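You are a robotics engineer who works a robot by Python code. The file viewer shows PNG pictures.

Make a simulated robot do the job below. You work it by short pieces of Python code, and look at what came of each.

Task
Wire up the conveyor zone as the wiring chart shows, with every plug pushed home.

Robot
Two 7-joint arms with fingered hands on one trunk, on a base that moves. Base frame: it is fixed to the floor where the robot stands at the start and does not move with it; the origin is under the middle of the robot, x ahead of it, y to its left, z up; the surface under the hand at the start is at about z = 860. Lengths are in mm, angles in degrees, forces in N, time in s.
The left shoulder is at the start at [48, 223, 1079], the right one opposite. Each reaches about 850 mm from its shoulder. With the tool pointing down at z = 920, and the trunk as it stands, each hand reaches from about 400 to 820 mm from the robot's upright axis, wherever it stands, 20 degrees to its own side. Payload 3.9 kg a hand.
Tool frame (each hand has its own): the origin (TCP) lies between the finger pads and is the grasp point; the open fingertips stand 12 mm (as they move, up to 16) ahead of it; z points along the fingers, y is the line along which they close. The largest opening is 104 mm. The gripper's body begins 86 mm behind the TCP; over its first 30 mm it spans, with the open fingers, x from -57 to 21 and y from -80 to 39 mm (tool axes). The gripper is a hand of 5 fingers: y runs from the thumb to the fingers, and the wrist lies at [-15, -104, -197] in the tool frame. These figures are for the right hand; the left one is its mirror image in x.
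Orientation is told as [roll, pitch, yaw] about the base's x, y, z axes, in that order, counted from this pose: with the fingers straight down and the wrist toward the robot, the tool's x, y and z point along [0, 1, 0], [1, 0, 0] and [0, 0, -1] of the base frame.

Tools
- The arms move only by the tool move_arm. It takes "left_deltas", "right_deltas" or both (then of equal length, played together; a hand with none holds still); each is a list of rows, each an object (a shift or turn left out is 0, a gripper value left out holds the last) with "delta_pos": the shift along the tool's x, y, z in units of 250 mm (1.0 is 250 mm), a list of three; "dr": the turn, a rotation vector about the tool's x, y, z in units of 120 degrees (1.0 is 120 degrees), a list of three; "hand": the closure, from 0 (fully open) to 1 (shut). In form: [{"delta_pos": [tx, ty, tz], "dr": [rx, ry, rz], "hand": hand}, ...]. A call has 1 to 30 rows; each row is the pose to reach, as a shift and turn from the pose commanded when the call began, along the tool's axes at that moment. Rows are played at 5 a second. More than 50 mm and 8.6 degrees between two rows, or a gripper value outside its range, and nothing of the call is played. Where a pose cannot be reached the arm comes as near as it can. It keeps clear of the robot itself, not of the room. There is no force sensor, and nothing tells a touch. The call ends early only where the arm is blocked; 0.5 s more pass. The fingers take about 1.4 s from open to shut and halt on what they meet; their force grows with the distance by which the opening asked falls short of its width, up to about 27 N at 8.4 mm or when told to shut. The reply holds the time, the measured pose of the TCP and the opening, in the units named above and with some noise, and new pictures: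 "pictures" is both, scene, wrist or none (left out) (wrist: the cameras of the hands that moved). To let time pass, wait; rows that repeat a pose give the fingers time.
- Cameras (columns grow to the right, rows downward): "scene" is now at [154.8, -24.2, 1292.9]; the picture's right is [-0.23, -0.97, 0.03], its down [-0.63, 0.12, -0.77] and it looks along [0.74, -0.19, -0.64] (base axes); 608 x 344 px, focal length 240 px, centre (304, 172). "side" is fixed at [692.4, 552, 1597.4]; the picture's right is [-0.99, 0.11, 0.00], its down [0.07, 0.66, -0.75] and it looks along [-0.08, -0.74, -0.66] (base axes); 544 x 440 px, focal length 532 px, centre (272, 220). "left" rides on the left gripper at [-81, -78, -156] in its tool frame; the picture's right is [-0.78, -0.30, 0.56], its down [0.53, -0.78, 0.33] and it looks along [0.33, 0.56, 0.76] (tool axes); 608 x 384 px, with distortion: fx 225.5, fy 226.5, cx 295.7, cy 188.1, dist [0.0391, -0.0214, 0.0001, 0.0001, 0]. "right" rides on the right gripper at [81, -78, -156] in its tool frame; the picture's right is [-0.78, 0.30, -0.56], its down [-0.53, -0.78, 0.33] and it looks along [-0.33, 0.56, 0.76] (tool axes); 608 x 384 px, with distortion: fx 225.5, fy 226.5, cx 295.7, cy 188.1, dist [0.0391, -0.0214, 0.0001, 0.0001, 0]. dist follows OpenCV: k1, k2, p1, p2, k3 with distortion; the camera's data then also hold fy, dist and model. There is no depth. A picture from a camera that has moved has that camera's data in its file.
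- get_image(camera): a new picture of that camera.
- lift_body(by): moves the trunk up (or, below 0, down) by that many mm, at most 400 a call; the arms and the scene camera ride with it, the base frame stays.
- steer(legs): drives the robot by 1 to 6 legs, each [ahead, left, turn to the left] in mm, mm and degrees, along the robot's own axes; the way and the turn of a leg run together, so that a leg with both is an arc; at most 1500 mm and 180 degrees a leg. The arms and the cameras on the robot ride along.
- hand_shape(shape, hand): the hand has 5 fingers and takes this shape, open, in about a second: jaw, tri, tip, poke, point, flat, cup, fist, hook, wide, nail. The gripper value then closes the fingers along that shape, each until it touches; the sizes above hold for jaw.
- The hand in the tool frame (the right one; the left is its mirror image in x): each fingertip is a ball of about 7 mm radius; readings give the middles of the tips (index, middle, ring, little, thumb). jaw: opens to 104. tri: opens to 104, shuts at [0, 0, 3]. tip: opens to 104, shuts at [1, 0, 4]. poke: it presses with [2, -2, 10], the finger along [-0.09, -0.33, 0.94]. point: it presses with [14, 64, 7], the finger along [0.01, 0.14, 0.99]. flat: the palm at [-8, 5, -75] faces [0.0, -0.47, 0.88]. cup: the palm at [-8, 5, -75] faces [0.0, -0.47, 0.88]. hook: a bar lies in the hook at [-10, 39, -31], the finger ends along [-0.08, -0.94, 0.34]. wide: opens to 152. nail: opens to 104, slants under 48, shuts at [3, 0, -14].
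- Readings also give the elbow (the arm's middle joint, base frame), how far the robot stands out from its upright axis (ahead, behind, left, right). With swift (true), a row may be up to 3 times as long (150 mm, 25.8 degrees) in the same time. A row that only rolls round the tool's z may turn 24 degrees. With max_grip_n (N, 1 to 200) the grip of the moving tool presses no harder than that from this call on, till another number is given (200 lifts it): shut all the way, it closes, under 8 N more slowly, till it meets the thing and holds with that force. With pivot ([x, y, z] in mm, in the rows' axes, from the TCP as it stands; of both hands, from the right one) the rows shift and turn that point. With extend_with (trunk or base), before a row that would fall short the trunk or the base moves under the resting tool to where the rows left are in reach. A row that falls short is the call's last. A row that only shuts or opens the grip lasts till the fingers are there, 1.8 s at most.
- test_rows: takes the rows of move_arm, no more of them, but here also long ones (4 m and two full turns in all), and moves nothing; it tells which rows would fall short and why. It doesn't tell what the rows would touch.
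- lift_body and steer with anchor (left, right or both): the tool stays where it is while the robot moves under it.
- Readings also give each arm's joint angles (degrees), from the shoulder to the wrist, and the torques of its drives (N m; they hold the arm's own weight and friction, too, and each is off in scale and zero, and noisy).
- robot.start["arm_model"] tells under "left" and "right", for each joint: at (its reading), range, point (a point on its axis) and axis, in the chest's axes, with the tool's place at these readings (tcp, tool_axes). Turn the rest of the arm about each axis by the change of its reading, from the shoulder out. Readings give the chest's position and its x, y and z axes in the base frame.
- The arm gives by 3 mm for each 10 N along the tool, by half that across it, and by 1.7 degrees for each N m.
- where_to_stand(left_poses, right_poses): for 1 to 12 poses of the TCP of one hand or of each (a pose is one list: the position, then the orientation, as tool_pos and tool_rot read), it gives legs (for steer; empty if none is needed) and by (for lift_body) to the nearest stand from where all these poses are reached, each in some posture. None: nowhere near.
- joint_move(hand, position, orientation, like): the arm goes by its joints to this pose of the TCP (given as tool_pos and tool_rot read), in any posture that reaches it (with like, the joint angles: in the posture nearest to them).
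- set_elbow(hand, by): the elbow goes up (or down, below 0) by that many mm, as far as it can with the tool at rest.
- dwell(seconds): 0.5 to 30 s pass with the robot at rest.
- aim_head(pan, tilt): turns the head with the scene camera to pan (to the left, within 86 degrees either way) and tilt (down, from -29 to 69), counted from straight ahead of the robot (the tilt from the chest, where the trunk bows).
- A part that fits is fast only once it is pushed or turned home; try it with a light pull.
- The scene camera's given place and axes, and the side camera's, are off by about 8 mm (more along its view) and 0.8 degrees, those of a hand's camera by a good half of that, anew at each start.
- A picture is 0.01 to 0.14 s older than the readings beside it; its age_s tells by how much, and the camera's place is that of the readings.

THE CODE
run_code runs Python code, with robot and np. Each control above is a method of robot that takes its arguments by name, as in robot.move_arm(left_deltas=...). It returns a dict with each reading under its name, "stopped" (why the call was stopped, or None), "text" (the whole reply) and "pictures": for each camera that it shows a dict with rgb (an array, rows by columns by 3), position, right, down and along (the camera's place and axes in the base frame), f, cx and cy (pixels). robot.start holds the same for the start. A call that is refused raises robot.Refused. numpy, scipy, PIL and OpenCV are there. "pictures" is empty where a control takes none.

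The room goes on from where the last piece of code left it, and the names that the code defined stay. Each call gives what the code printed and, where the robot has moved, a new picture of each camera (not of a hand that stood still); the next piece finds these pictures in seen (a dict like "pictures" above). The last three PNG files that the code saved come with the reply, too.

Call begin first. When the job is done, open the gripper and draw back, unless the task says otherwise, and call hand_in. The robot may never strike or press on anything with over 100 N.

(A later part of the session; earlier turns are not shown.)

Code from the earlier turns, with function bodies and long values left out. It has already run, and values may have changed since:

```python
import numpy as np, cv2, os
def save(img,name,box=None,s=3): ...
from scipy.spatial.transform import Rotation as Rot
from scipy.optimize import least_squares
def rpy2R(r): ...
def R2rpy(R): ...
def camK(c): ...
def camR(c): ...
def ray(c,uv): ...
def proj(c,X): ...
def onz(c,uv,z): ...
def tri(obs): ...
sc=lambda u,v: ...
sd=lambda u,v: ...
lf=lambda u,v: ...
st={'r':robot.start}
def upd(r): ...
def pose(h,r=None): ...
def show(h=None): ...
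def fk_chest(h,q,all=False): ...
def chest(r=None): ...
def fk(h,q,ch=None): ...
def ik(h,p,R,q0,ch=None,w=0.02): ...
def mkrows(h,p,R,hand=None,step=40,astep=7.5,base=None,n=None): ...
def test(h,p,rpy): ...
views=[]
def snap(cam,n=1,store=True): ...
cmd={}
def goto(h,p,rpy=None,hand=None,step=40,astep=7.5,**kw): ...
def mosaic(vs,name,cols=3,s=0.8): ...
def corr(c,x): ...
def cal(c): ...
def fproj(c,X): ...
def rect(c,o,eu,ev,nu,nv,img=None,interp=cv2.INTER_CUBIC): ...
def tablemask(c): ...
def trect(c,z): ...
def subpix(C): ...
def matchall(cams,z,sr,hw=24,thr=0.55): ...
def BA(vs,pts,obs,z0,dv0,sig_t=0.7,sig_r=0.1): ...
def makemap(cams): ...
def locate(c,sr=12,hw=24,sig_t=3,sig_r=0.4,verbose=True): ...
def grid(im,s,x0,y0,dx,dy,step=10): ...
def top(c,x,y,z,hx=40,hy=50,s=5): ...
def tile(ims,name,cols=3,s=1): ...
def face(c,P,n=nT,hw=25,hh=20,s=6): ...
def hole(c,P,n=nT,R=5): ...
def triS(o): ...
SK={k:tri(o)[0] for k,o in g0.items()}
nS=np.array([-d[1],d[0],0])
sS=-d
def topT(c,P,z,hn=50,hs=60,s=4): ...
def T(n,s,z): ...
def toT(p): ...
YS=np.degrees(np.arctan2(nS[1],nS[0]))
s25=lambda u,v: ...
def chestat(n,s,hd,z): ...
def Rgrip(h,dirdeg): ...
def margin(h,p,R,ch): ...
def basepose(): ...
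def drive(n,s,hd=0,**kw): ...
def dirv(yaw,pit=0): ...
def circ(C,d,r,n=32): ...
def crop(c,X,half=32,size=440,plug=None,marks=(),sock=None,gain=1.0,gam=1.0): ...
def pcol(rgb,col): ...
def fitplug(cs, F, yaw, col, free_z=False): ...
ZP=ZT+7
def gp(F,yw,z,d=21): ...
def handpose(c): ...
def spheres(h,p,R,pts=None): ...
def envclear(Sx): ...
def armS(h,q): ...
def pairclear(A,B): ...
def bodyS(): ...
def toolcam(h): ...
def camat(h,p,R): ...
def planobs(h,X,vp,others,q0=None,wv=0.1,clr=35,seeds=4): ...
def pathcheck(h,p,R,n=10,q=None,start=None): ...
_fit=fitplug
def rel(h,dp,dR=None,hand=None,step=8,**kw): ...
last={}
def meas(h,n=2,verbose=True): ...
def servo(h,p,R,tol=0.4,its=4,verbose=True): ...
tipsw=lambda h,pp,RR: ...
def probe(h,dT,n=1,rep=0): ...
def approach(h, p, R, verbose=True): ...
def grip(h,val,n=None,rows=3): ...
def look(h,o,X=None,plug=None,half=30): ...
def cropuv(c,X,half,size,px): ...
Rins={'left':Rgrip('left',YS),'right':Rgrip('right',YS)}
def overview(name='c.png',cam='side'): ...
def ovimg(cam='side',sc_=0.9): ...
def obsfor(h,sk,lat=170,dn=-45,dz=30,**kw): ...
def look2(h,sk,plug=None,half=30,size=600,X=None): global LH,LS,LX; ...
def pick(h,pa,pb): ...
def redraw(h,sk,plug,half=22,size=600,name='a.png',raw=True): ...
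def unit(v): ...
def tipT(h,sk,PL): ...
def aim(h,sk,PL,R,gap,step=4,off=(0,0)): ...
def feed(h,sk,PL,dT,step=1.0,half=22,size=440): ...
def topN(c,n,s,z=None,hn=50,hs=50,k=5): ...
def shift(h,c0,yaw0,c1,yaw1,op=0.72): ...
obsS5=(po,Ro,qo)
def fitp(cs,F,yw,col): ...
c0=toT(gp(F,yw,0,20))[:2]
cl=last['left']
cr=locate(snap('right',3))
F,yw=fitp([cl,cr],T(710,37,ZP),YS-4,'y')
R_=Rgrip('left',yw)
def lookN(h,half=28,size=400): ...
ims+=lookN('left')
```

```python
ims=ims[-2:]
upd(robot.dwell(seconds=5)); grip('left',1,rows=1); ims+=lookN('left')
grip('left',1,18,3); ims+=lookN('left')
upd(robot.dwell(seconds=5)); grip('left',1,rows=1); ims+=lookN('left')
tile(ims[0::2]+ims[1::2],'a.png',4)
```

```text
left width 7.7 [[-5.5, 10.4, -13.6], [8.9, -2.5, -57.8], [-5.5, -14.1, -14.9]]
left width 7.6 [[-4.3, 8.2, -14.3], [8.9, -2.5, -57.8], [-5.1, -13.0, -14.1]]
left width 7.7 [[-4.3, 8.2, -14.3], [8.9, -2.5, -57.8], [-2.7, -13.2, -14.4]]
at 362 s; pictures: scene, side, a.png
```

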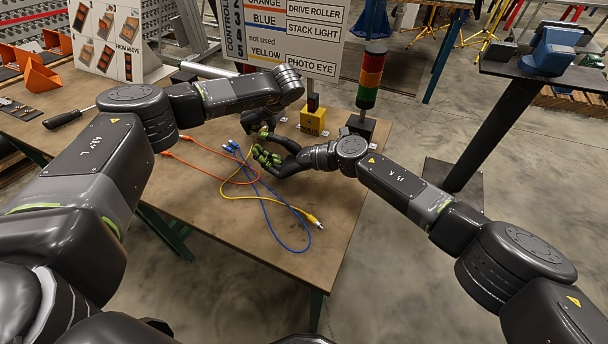

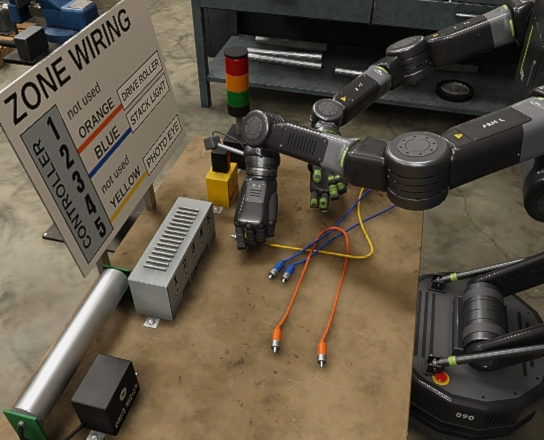

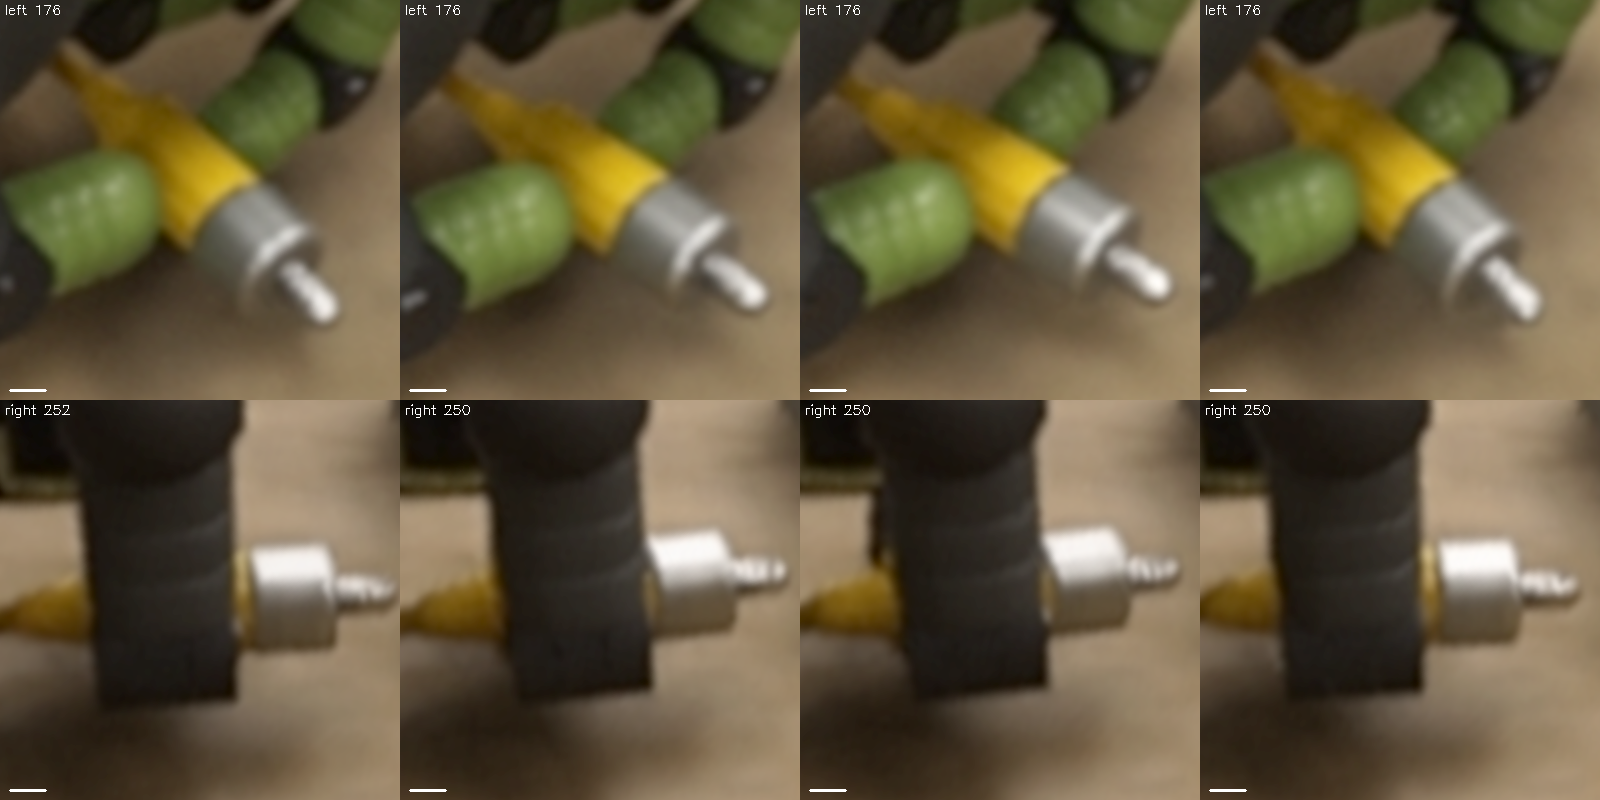

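```python
def pinpx(h):
    c=cal(snap(h,1,store=False)); pp,RR=pose(h); return crop(c,pp+RR@np.array([16*(1 if h=='right' else -1),0,-14]),half=24,size=240,gam=0.75)
ims=[]
for i in range(6):
    r=upd(robot.dwell(seconds=0.8)); ims.append(pinpx('left')); print(r['left_width'],r['left_fingertips'][0],r['left_fingertips'][4])
for i in range(6):
    r=rel('left',[0,0,1.5]); ims.append(pinpx('left')); print(r['left_width'],r['left_fingertips'][0],r['left_fingertips'][4])
tile(ims,'a.png',6)
```

```text
7.7 [-4.3, 8.2, -14.3] [-2.1, -12.5, -16.4]
7.7 [-4.3, 8.2, -14.3] [-2.1, -12.5, -16.4]
7.7 [-4.3, 8.2, -14.3] [-2.1, -12.5, -16.4]
7.7 [-4.3, 8.2, -14.3] [-2.1, -12.5, -16.4]
7.7 [-4.3, 8.2, -14.3] [-2.1, -12.5, -16.4]
6.3 [-2.9, 8.4, -12.6] [-4.7, -12.6, -15.1]
6.3 [-2.9, 8.4, -12.6] [-4.7, -12.6, -15.1]
6.3 [-2.9, 8.4, -12.6] [-4.7, -12.6, -15.1]
6.3 [-2.9, 8.4, -12.6] [-4.7, -12.6, -15.1]
6.2 [-2.9, 8.4, -12.6] [-4.7, -12.6, -15.1]
6.2 [-2.9, 8.4, -12.6] [-4.7, -12.6, -15.1]
6.2 [-2.9, 8.4, -12.6] [-4.7, -12.6, -15.1]
at 371 s; pictures: scene, left, side, a.png
```

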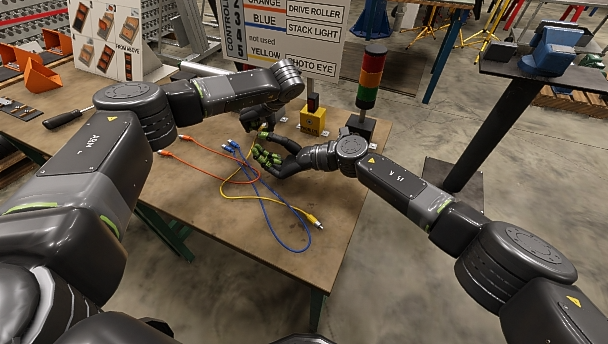

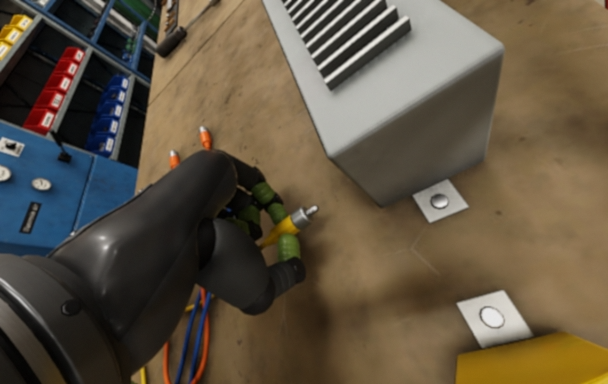

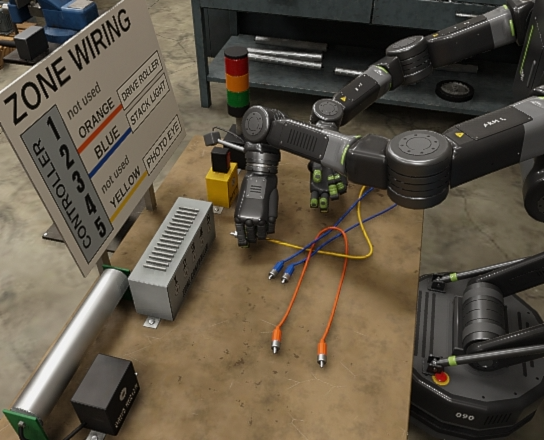

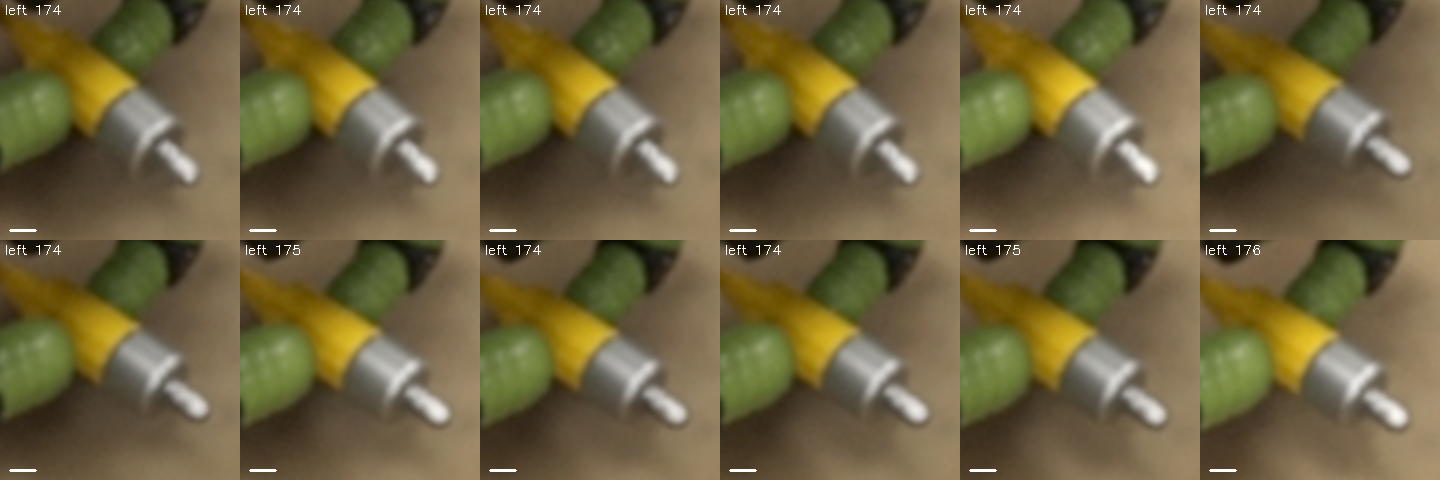

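```python
grip('left',1,15,1)
goto('left',T(693,55,897),Rins['left'],step=10); goto('left',T(704,66,897),step=6)
goto('right',obsS5[0],obsS5[1])
def look2(h,sk,plug=None,half=24,size=600,X=None,zt=-14):
    global LX,LH,LS
    o='left' if h=='right' else 'right'
    upd(robot.dwell(seconds=0.5)); a_=snap(h,2); b_=snap(o,3)
    last[h]=locate(a_,sr=8,sig_t=1.5,sig_r=0.2); last[o]=co=locate(b_,sr=8,sig_t=1.5,sig_r=0.2); pp,RR=handpose(last[h])
    LX=pp+RR@np.array([24*(1 if h=='right' else -1),0,zt]) if X is None else X; LH=half; LS=size
    pl=None if plug is None else (pp+RR@plug[0],RR@plug[1])
    print('tcp-socket T',toT(pp-SK[sk]),'rpy',R2rpy(RR),'cmd-true',toT(cmd[h][0]-pp) if h in cmd else None)
    return [crop(c,LX,half=half,size=size,plug=pl,sock=SK[sk] if c is co else None,gam=0.7) for c in (last[h],co)]
tile(look2('left','s5'),'a.png',2)
```

```text
left width 6.1 [[-2.9, 8.4, -12.6], [8.9, -2.5, -57.8], [-4.7, -12.6, -15.1]]
locate left 74 med 0.07 rot [-0.05 -0.01 -0.  ] t [ 0.74 -0.13  0.81]
locate right 75 med 0.22 rot [0.02 0.18 0.28] t [ 1.1   1.94 -0.4 ]
tcp-socket T [-51.32   1.21 -11.6 ] rpy [ 0.17  0.04 69.4 ] cmd-true [-0.04 -0.63 -1.72]
at 374 s; pictures: scene, right, left, side, a.png
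```

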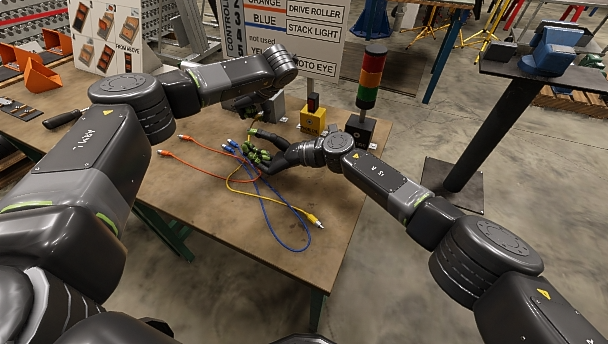

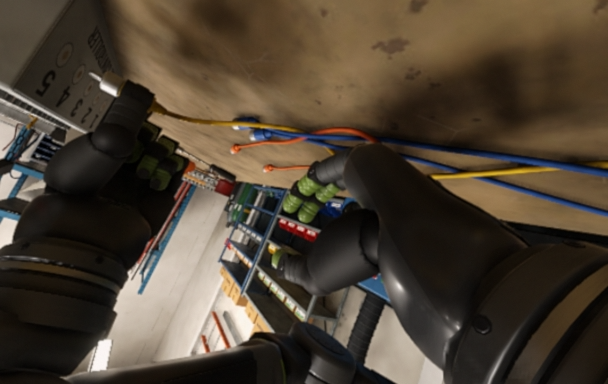

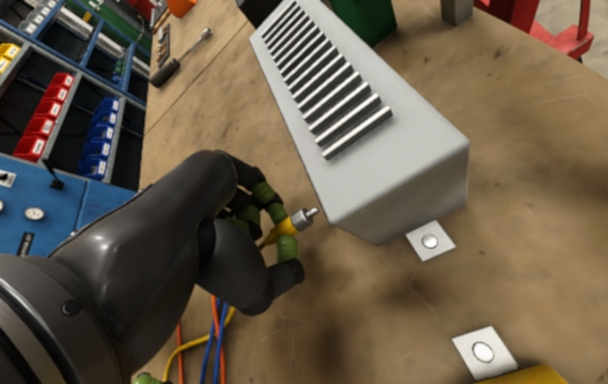

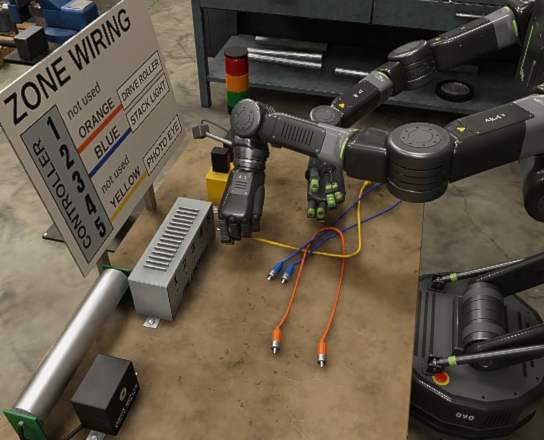

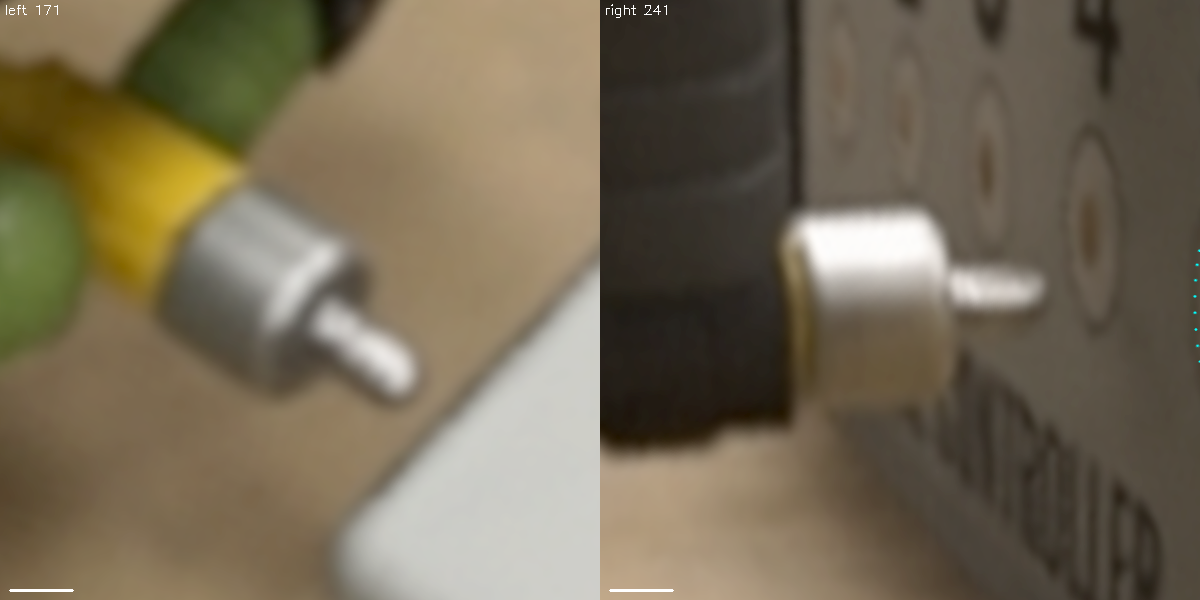

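```python
def fitpicks(h,own,oth,ts=(7.2,0,-10.5)):
    o='left' if h=='right' else 'right'; pp,RR=handpose(last[h]); sg=1 if h=='right' else -1
    obs=[(last[k],t,cropuv(last[k],LX,LH,LS,p)) for k,ps in ((h,own),(o,oth)) for t,p in zip(ts,ps) if p is not None]
    def mk(x): return x[:3],unit([sg,x[3],x[4]])
    s=least_squares(lambda x:np.concatenate([fproj(c,pp+RR@(mk(x)[0]+t*mk(x)[1]))-uv for c,t,uv in obs]),np.r_[RR.T@(LX-pp),0,0])
    F_,d_=mk(s.x); print('F',F_,'d',d_,'res',np.abs(s.fun).max().round(2),'dirT',toT(RR@d_)); return F_,d_
PL=fitpicks('left',[(394,374),(316,322),(207,252)],[(417,296),(325,305),(200,311)])
redraw('left','s5',PL,raw=False); print(tipT('left','s5',PL))
```

```text
F [-26.18  -0.71 -13.77] d [-1.    0.05  0.01] res 0.79 dirT [ 1.    0.04 -0.01]
[-15.61   0.84   2.01]
at 374 s; pictures: a.png
```

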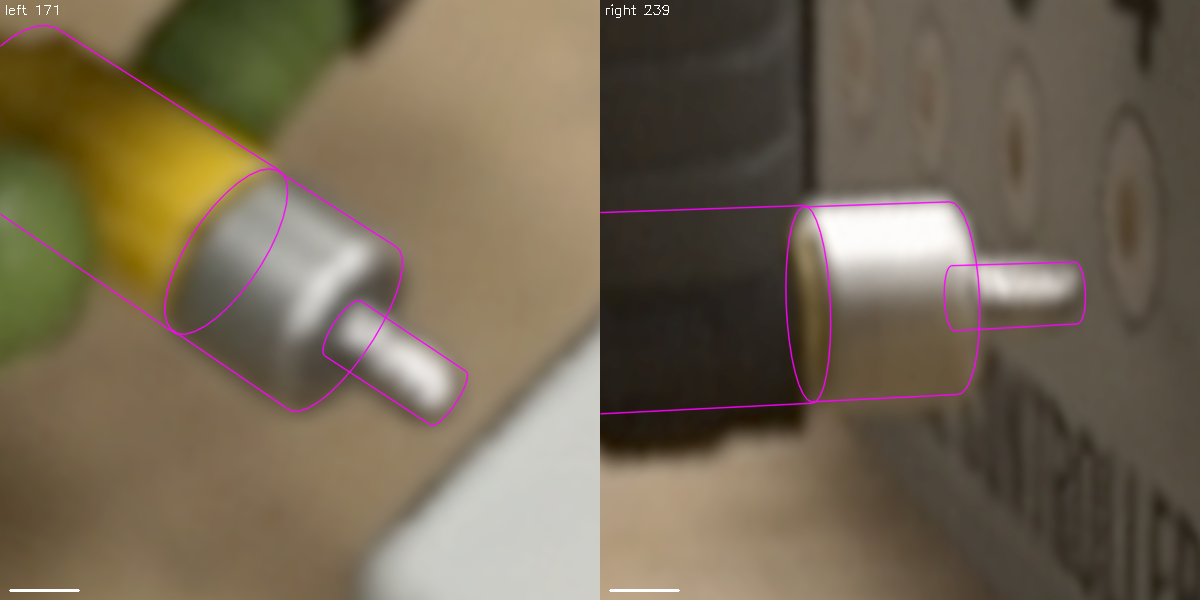

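```python
def feed(h,sk,PL,dT,step=1.0,half=22,size=440):
    o='left' if h=='right' else 'right'
    rel(h,T(*dT),step=step); upd(robot.dwell(seconds=0.5)); a_=snap(h,2); b_=snap(o,3)
    last[h]=locate(a_,sr=8,sig_t=1.5,sig_r=0.2,verbose=False); last[o]=co=locate(b_,sr=6,sig_t=1.5,sig_r=0.2,verbose=False); pp,RR=handpose(last[h])
    print(dT,'tip-socket',tipT(h,sk,PL),'cmd-true',toT(cmd[h][0]-pp),'w',st['r'][h+'_width'],'rpy',R2rpy(RR))
    pl=(pp+RR@PL[0],RR@PL[1])
    return [crop(last[h],pp+RR@(PL[0]-14*PL[1]),half=half,size=size,gam=0.65,plug=pl),crop(co,SK[sk]-nS*12+[0,0,1],half=half,size=size,gam=0.6)]
ims=feed('left','s5',PL,(12.5,-1.3,-0.6),step=3); tile(ims,'a.png',2,1.4)
```

```text
(12.5, -1.3, -0.6) tip-socket [-3.75  0.88  1.36] cmd-true [ 0.61 -1.99 -1.7 ] w 6.6 rpy [ 0.22 -0.05 69.39]
at 376 s; pictures: scene, left, side, a.png
```

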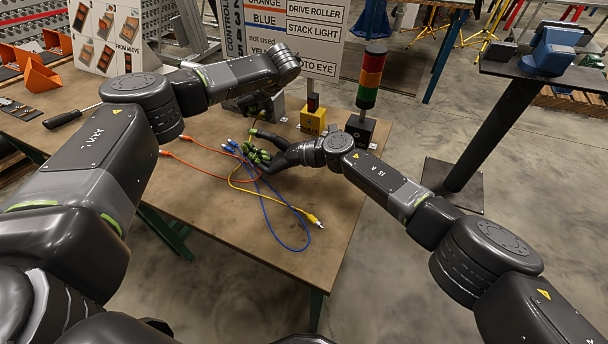

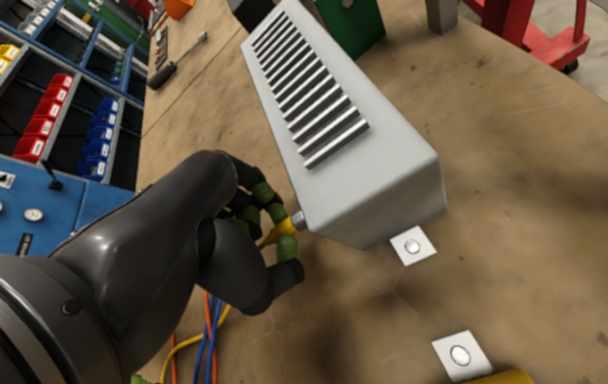

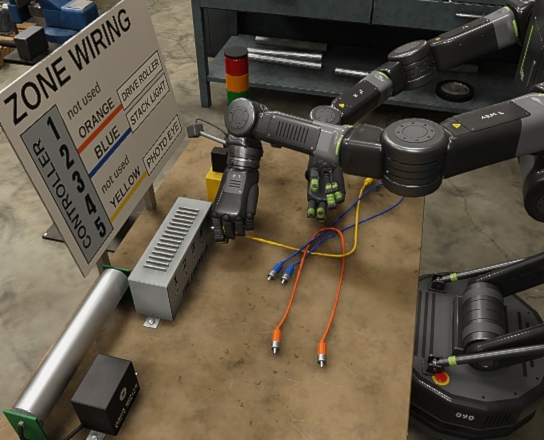

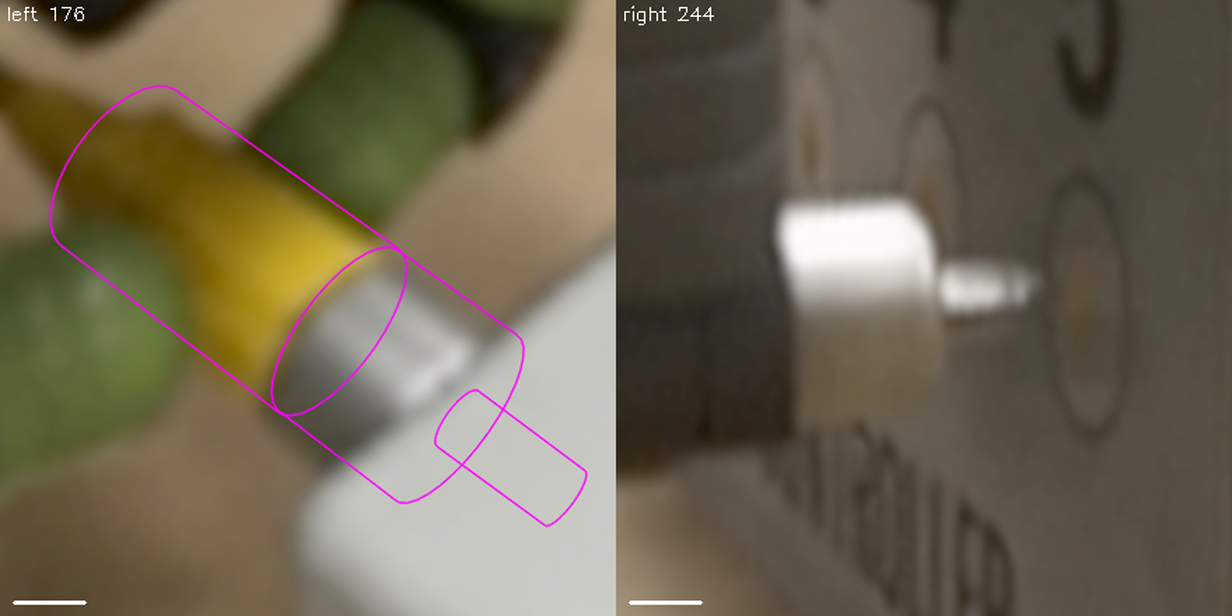

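```python
ims=feed('left','s5',PL,(7,-0.2,-0.8)); tile(ims,'a.png',2,1.4)
```

```text
(7, -0.2, -0.8) tip-socket [ 1.42  1.24 -0.12] cmd-true [ 2.43 -2.54 -1.01] w 7.0 rpy [ 0.21 -0.1  69.42]
at 379 s; pictures: scene, left, side, a.png
```

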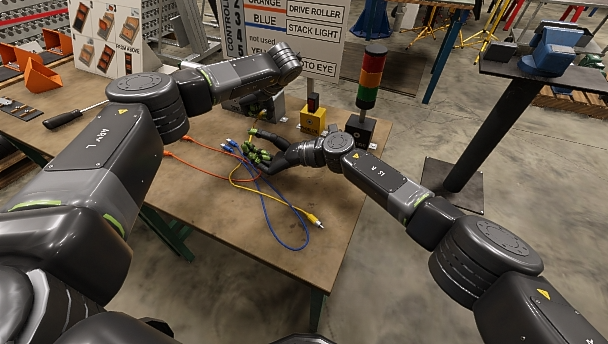

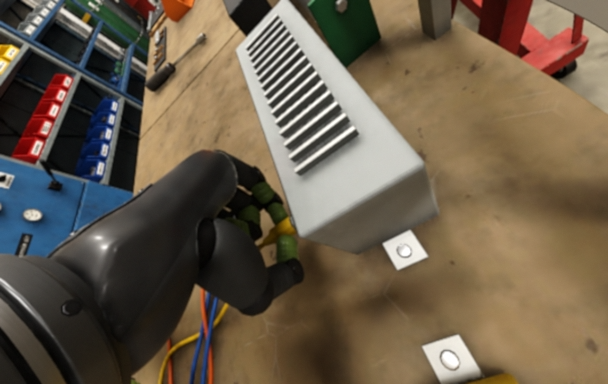

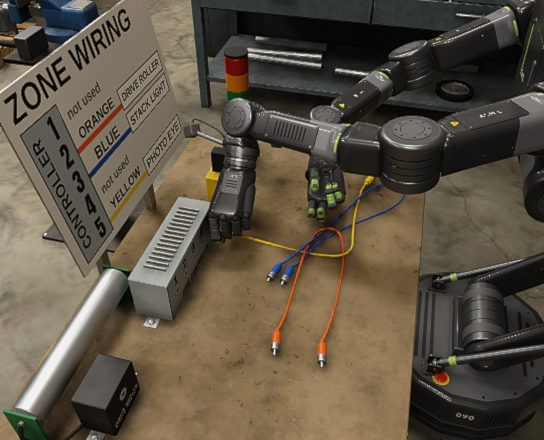

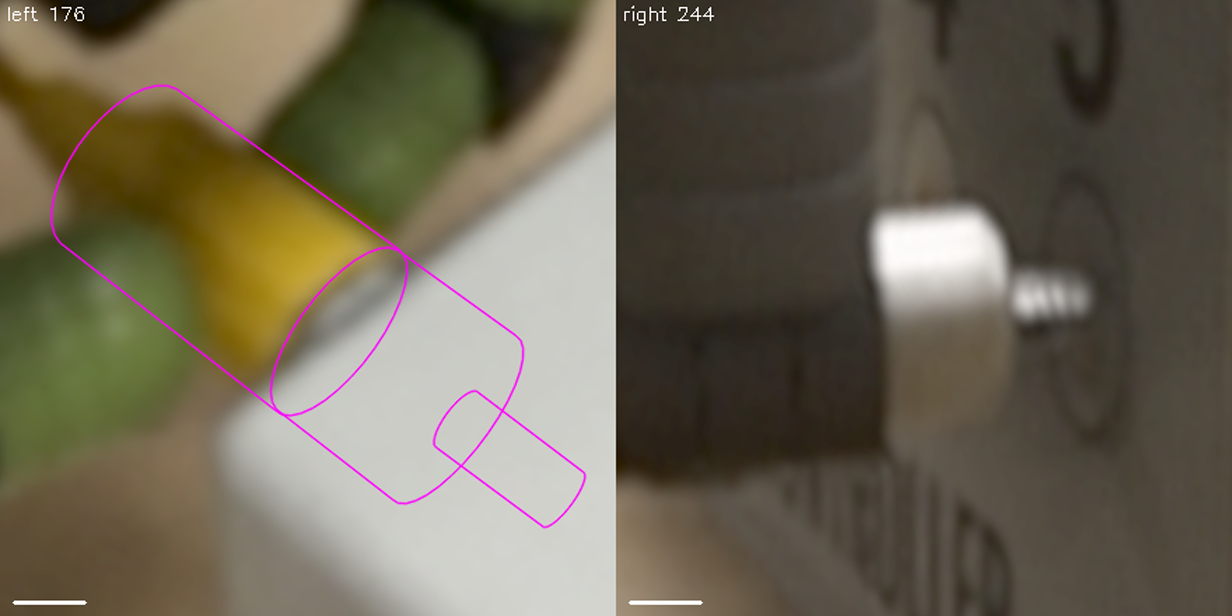

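```python
ims=ims+feed('left','s5',PL,(3,0,0)); tile(ims,'a.png',2,1.2); print(st['r']['left_joint torques'],st['r']['left_fingertips'])
```

```text
(3, 0, 0) tip-socket [ 4.13 -0.41 -1.32] cmd-true [ 2.74 -0.85  0.15] w 7.1 rpy [ 0.26 -0.15 69.49]
[17.96, -2.56, 5.63, 1.17, -1.06, -1.09, 0.17] [[-2.8, 10.0, -13.7], [8.9, -2.5, -57.8], [25.3, -3.8, -64.8], [36.5, -5.9, -70.3], [-2.1, -13.1, -14.5]]
at 381 s; pictures: scene, side, a.png
```

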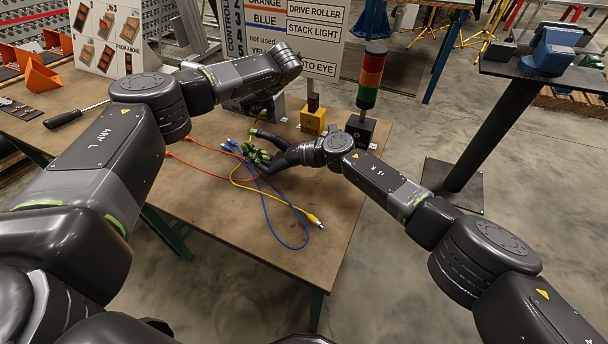

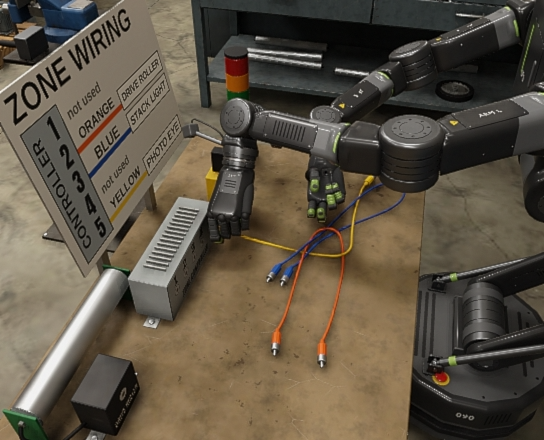

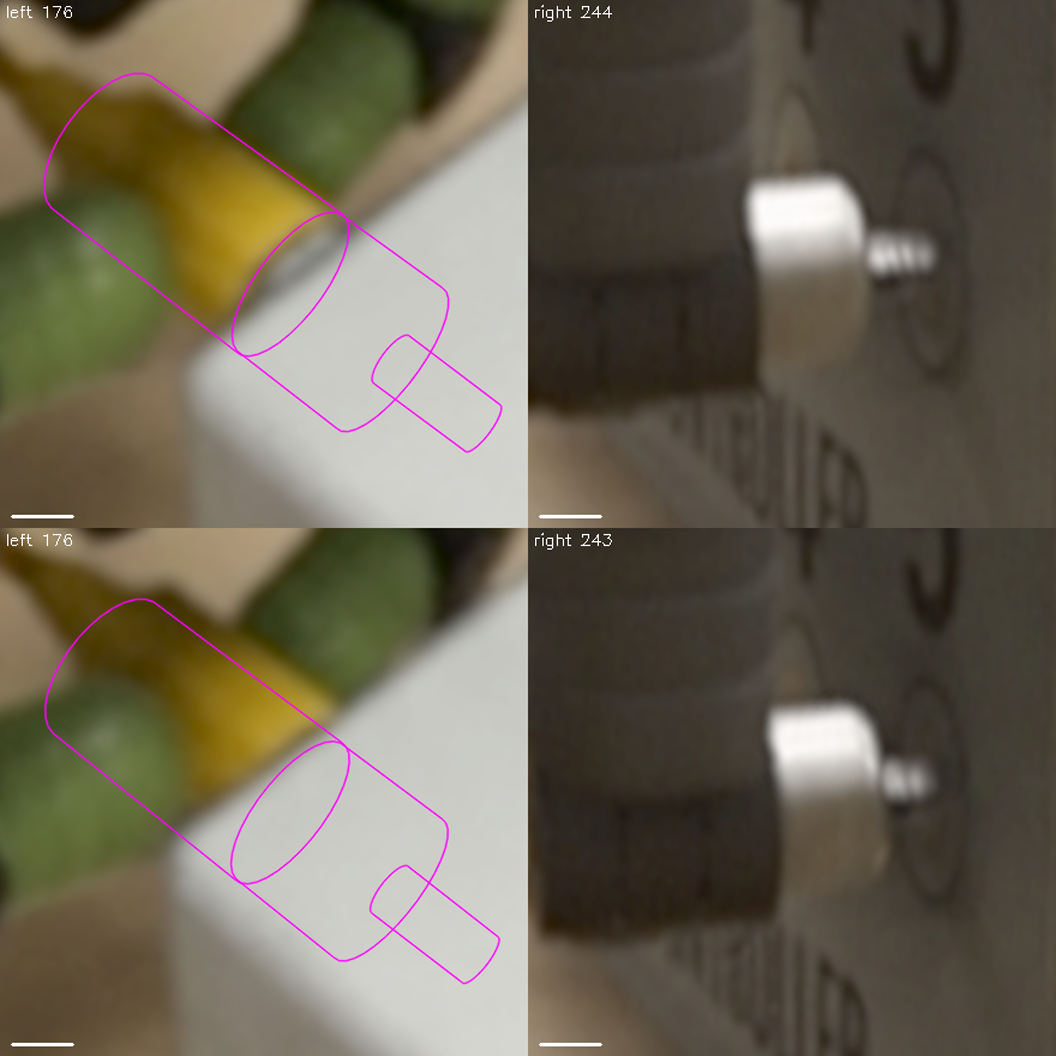

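```python
ims=ims[-2:]+feed('left','s5',PL,(4,0,0.6)); tile(ims,'a.png',2,1.2); print(st['r']['left_joint torques'],st['r']['left_fingertips'])
print([v['rd']['left_joint torques'] for v in views[-10:] if v['cam']=='left'])
```

```text
(4, 0, 0.6) tip-socket [ 7.26  2.83 -0.74] cmd-true [ 3.63 -4.01  0.11] w 6.9 rpy [ 0.37 -0.05 69.6 ]
[19.45, -3.39, 6.12, 1.79, -1.28, -2.1, 0.3] [[-2.8, 10.0, -13.7], [8.9, -2.5, -57.8], [25.3, -3.8, -64.8], [36.5, -5.9, -70.3], [-1.4, -12.7, -15.6]]
[[15.42, -0.99, 5.16, 0.77, -0.64, 0.5, 0.01], [15.88, -0.02, 4.93, 1.07, -0.64, 0.42, -0.03], [17.15, -1.69, 5.27, 1.07, -0.87, -0.42, 0.08], [17.96, -2.56, 5.63, 1.17, -1.06, -1.09, 0.17], [19.45, -3.39, 6.12, 1.79, -1.28, -2.1, 0.3]]
at 383 s; pictures: scene, side, a.png
```

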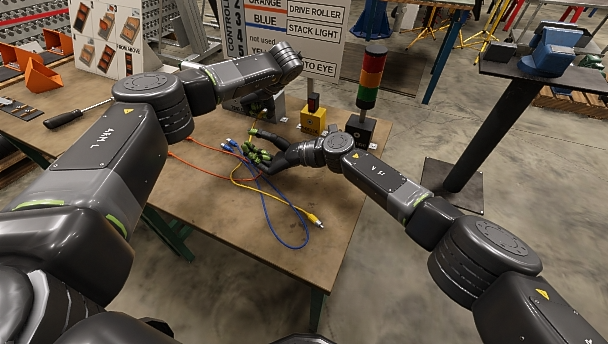

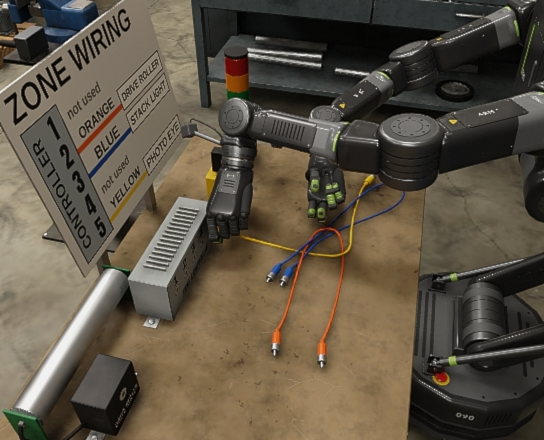

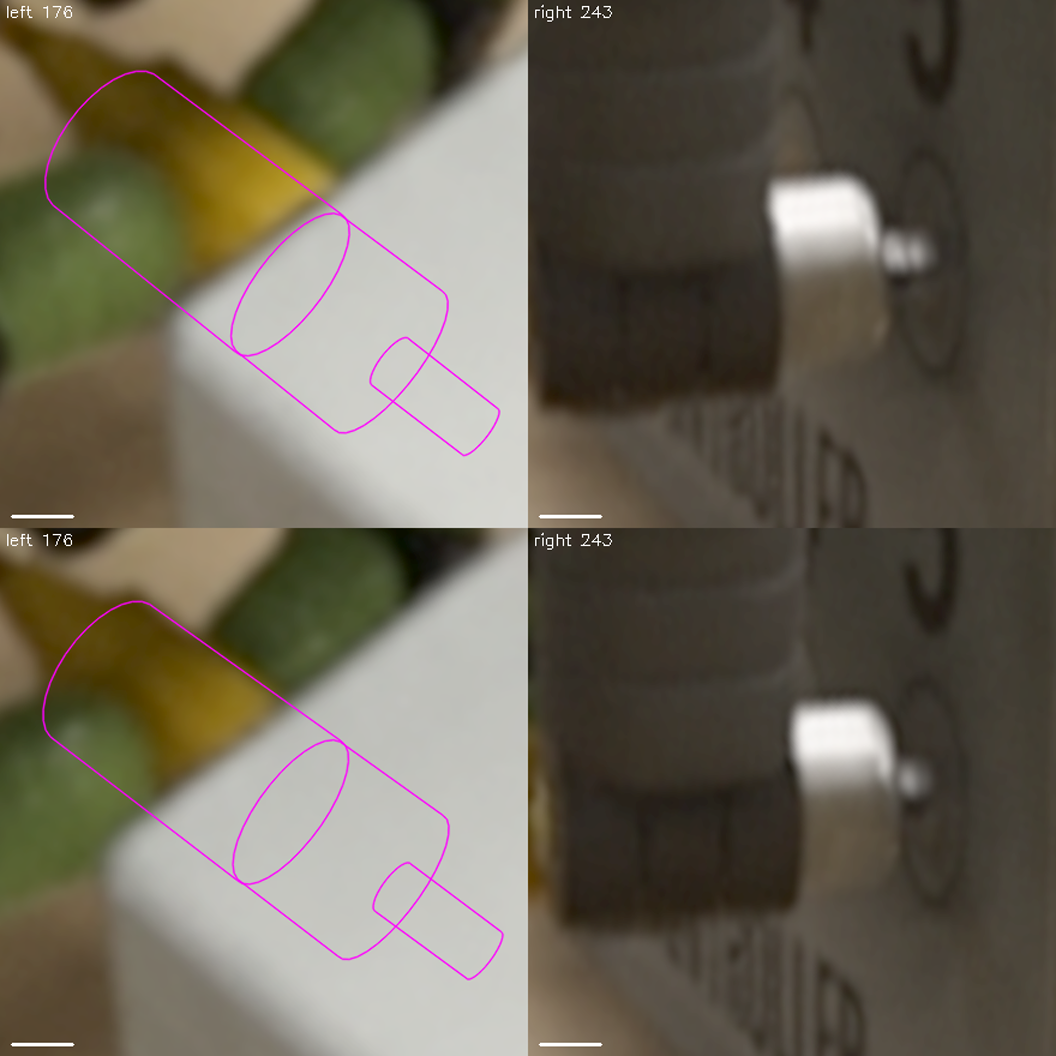

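```python
def force(h,tau0,pt=(0,0,-14)):
    q=np.array(st['r'][h+'_joint angles']); J=[]
    f=lambda q:(lambda p,R,_:p+R@np.array(pt))(*fk(h,q))
    for i in range(7):
        e=np.zeros(7);e[i]=.1; J.append((f(q+e)-f(q-e))/np.radians(.2)/1000)
    J=np.array(J); W=np.array([.3,.3,.4,.5,1,1,1])
    return toT(np.linalg.lstsq(J*W[:,None],(np.array(st['r'][h+'_joint torques'])-tau0)*W,rcond=None)[0])
tau0=np.array([15.7,-0.4,5.0,0.95,-0.64,0.45,-0.01]); print(force('left',tau0))
grip('left',1,200,2); print(force('left',tau0))
ims=ims[-2:]+feed('left','s5',PL,(3.5,0,0.3)); tile(ims,'a.png',2,1.2); print(force('left',tau0),st['r']['left_fingertips'])
```

```text
[12.3  -1.13  0.54]
left width 6.7 [[-4.7, 9.0, -13.6], [8.9, -2.5, -57.8], [-1.4, -12.7, -15.6]]
[13.01 -0.13 -0.03]
(3.5, 0, 0.3) tip-socket [10.18  1.77 -2.03] cmd-true [ 4.23 -2.96  1.66] w 6.7 rpy [ 0.43 -0.03 69.58]
[12.68 -0.02 -0.29] [[-3.6, 9.9, -13.7], [8.9, -2.5, -57.8], [25.3, -3.8, -64.8], [36.5, -5.9, -70.3], [-2.2, -11.9, -15.0]]
at 386 s; pictures: scene, left, side, a.png
```

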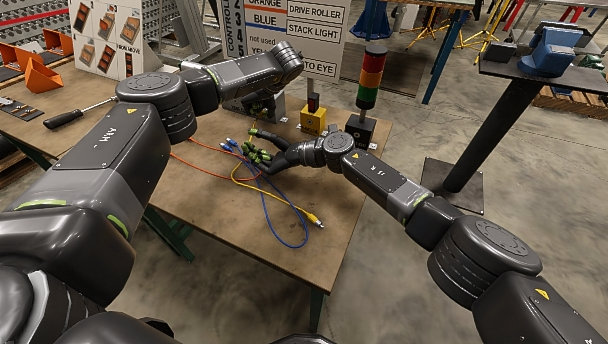

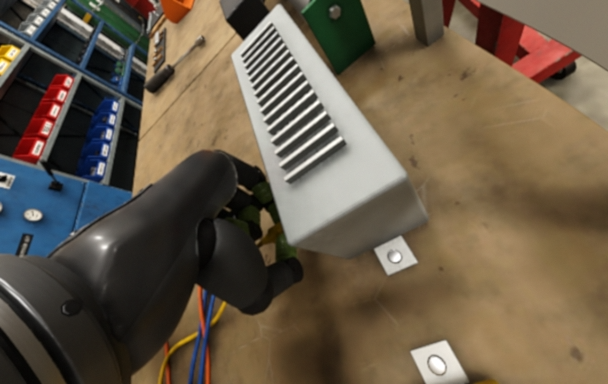

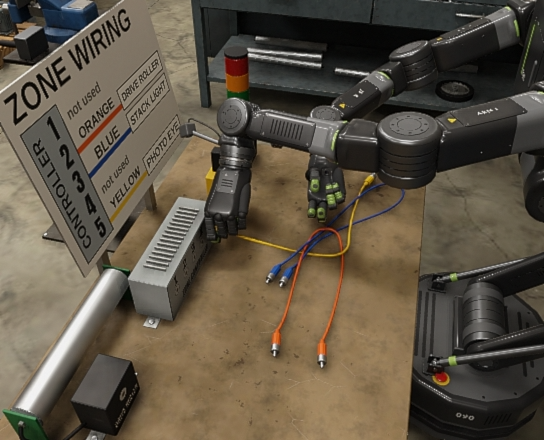

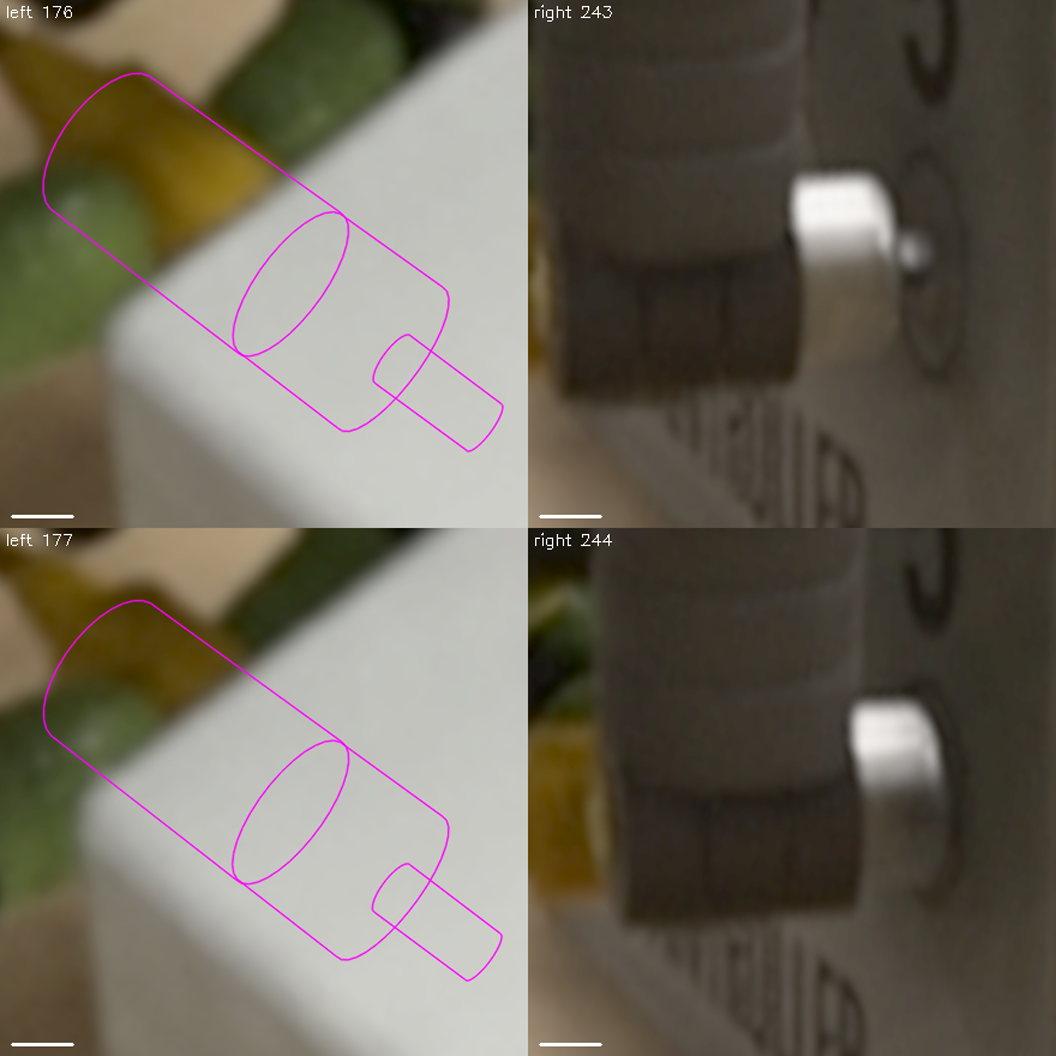

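```python
ims=ims[-2:]+feed('left','s5',PL,(2.5,0,0.3)); print(force('left',tau0),st['r']['left_fingertips'])
tile(ims[1::2],'a.png',2,1.4)
```

```text
goto miss left [-5.56  4.17 -1.  ] 0.4123808820990301 8, 4.1], [-24.7, -6.8, -54.7], [-35.6, -8.5, -61.7], [-0.2, -23.0, 2.8]]
right_joint angles: [69.0, -15.5, -82.4, 43.9, -38.6, 42.4, -78.2]
right_joint torques: [14.49, -6.86, 8.33, 1.62, 0.89, 0.05, -0.09]
right_elbow: [232.5, -596.7, 1029.4]
left joints allow a turn about the tool's z of: [90.0, -20.0]
trunk travel left (down, up): [-269.0, 122.0]
robot x, y, heading: [-18.5, -378.6, -21.0]
stands out: [645.0, 385.0, 485.0, 288.0]
chest position: [-29.7, -369.6, 1154.9]
chest axes: [[0.9331, -0.3555, -0.0543], [0.3559, 0.9345, -0.0022], [0.0515, -0.0173, 0.9985]]
head pan, tilt: [25.1, 45.1]
Traceback (most recent call last):
  File "code55", line 2, in <module>
    ims=ims[-2:]+feed('left','s5',PL,(2.5,0,0.3)); print(force('left',tau0),st['r']['left_fingertips'])
                 ~~~~^^^^^^^^^^^^^^^^^^^^^^^^^^^^
  File "code50", line 6, in feed
    print(dT,'tip-socket',tipT(h,sk,PL),'cmd-true',toT(cmd[h][0]-pp),'w',st['r'][h+'_width'],'rpy',R2rpy(RR))
                                                       ~~~^^^
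KeyError: 'left'
at 388 s; pictures: scene, side
```

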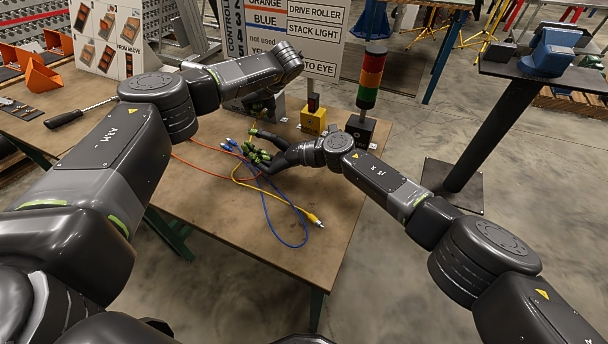

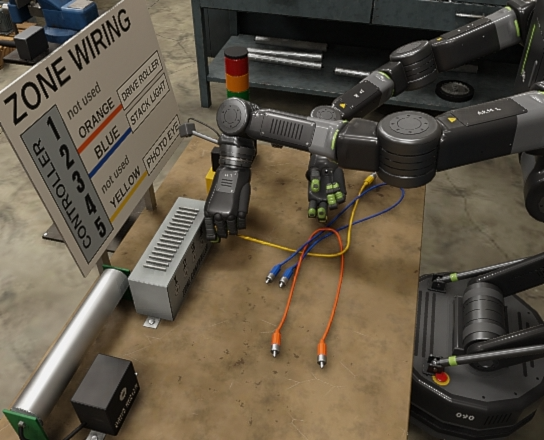

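```python
print(force('left',tau0),tipT('left','s5',PL),st['r']['left_fingertips'])
cmd['left']=(pose('left')[0]-np.array([-5.56,4.17,-1.0]),Rins['left'])
ims2=[ims[-1],crop(last['right'],SK['s5']-nS*12+[0,0,1],half=22,size=440,gam=0.6)]
tile(ims2,'a.png',2,1.4)
def goto(h,p,rpy=None,hand=None,step=40,astep=7.5,tol=6,**kw):
    R=(cmd[h][1] if h in cmd else pose(h)[1]) if rpy is None else (rpy if np.shape(rpy)==(3,3) else rpy2R(rpy))
    p=np.array(p,float)
    while True:
        base=cmd.get(h) or pose(h)
        rows=mkrows(h,p,R,hand,step,astep,base=base)
        r=upd(robot.move_arm(**{h+'_deltas':rows[:30]},**kw))
        row=rows[:30][-1]
        cmd[h]=(base[0]+base[1]@np.array(row['delta_pos'])*250, base[1]@Rot.from_rotvec(np.radians(np.array(row['dr'])*120)).as_matrix())
        if r['stopped']: cmd[h]=pose(h); print(r['text'][:400])
        if len(rows)<=30 or r['stopped']: break
    pp,RR=pose(h); e=np.linalg.norm(pp-p); ea=np.degrees(Rot.from_matrix(RR@R.T).magnitude())
    if e>tol or ea>2.5:
        print('goto miss',h,toT(pp-p),ea,{k:v for k,v in r.items() if 'short' in k or 'reach' in k}); cmd[h]=pose(h)
    return r
def rel(h,dp,dR=None,hand=None,step=8,**kw):
    b=cmd.get(h) or pose(h); cmd[h]=b
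    return goto(h,b[0]+np.array(dp,float),b[1] if dR is None else dR@b[1],hand=hand,step=step,tol=14,**kw)
```

```text
[17.13  1.13  0.57] [11.14  1.77 -1.3 ] [[-3.6, 9.9, -13.7], [8.9, -2.5, -57.8], [25.3, -3.8, -64.8], [36.5, -5.9, -70.3], [-2.2, -11.9, -15.0]]
at 388 s; pictures: a.png
```

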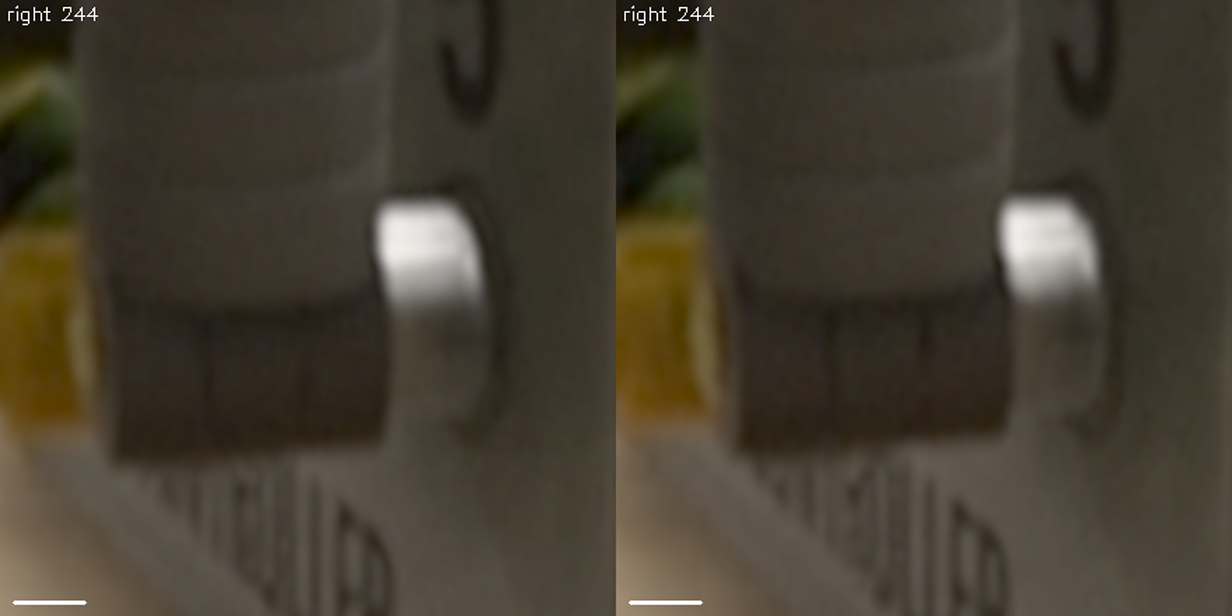

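```python
ims=[]
ims.append(feed('left','s5',PL,(-5,0.8,-0.3))[1]); print(force('left',tau0))
ims.append(feed('left','s5',PL,(-2,0.3,0))[1]); print(force('left',tau0))
tile(ims,'a.png',2,1.4)
```

```text
(-5, 0.8, -0.3) tip-socket [ 8.72  2.78 -0.79] cmd-true [ 3.17 -3.31  0.57] w 6.5 rpy [ 0.36 -0.07 69.37]
[ 9.55  1.69 -0.29]
(-2, 0.3, 0) tip-socket [ 8.36  0.63 -0.7 ] cmd-true [ 1.51 -0.84  0.54] w 6.8 rpy [ 0.25  0.14 69.32]
[4.41 0.43 0.59]
at 391 s; pictures: scene, side, a.png
```

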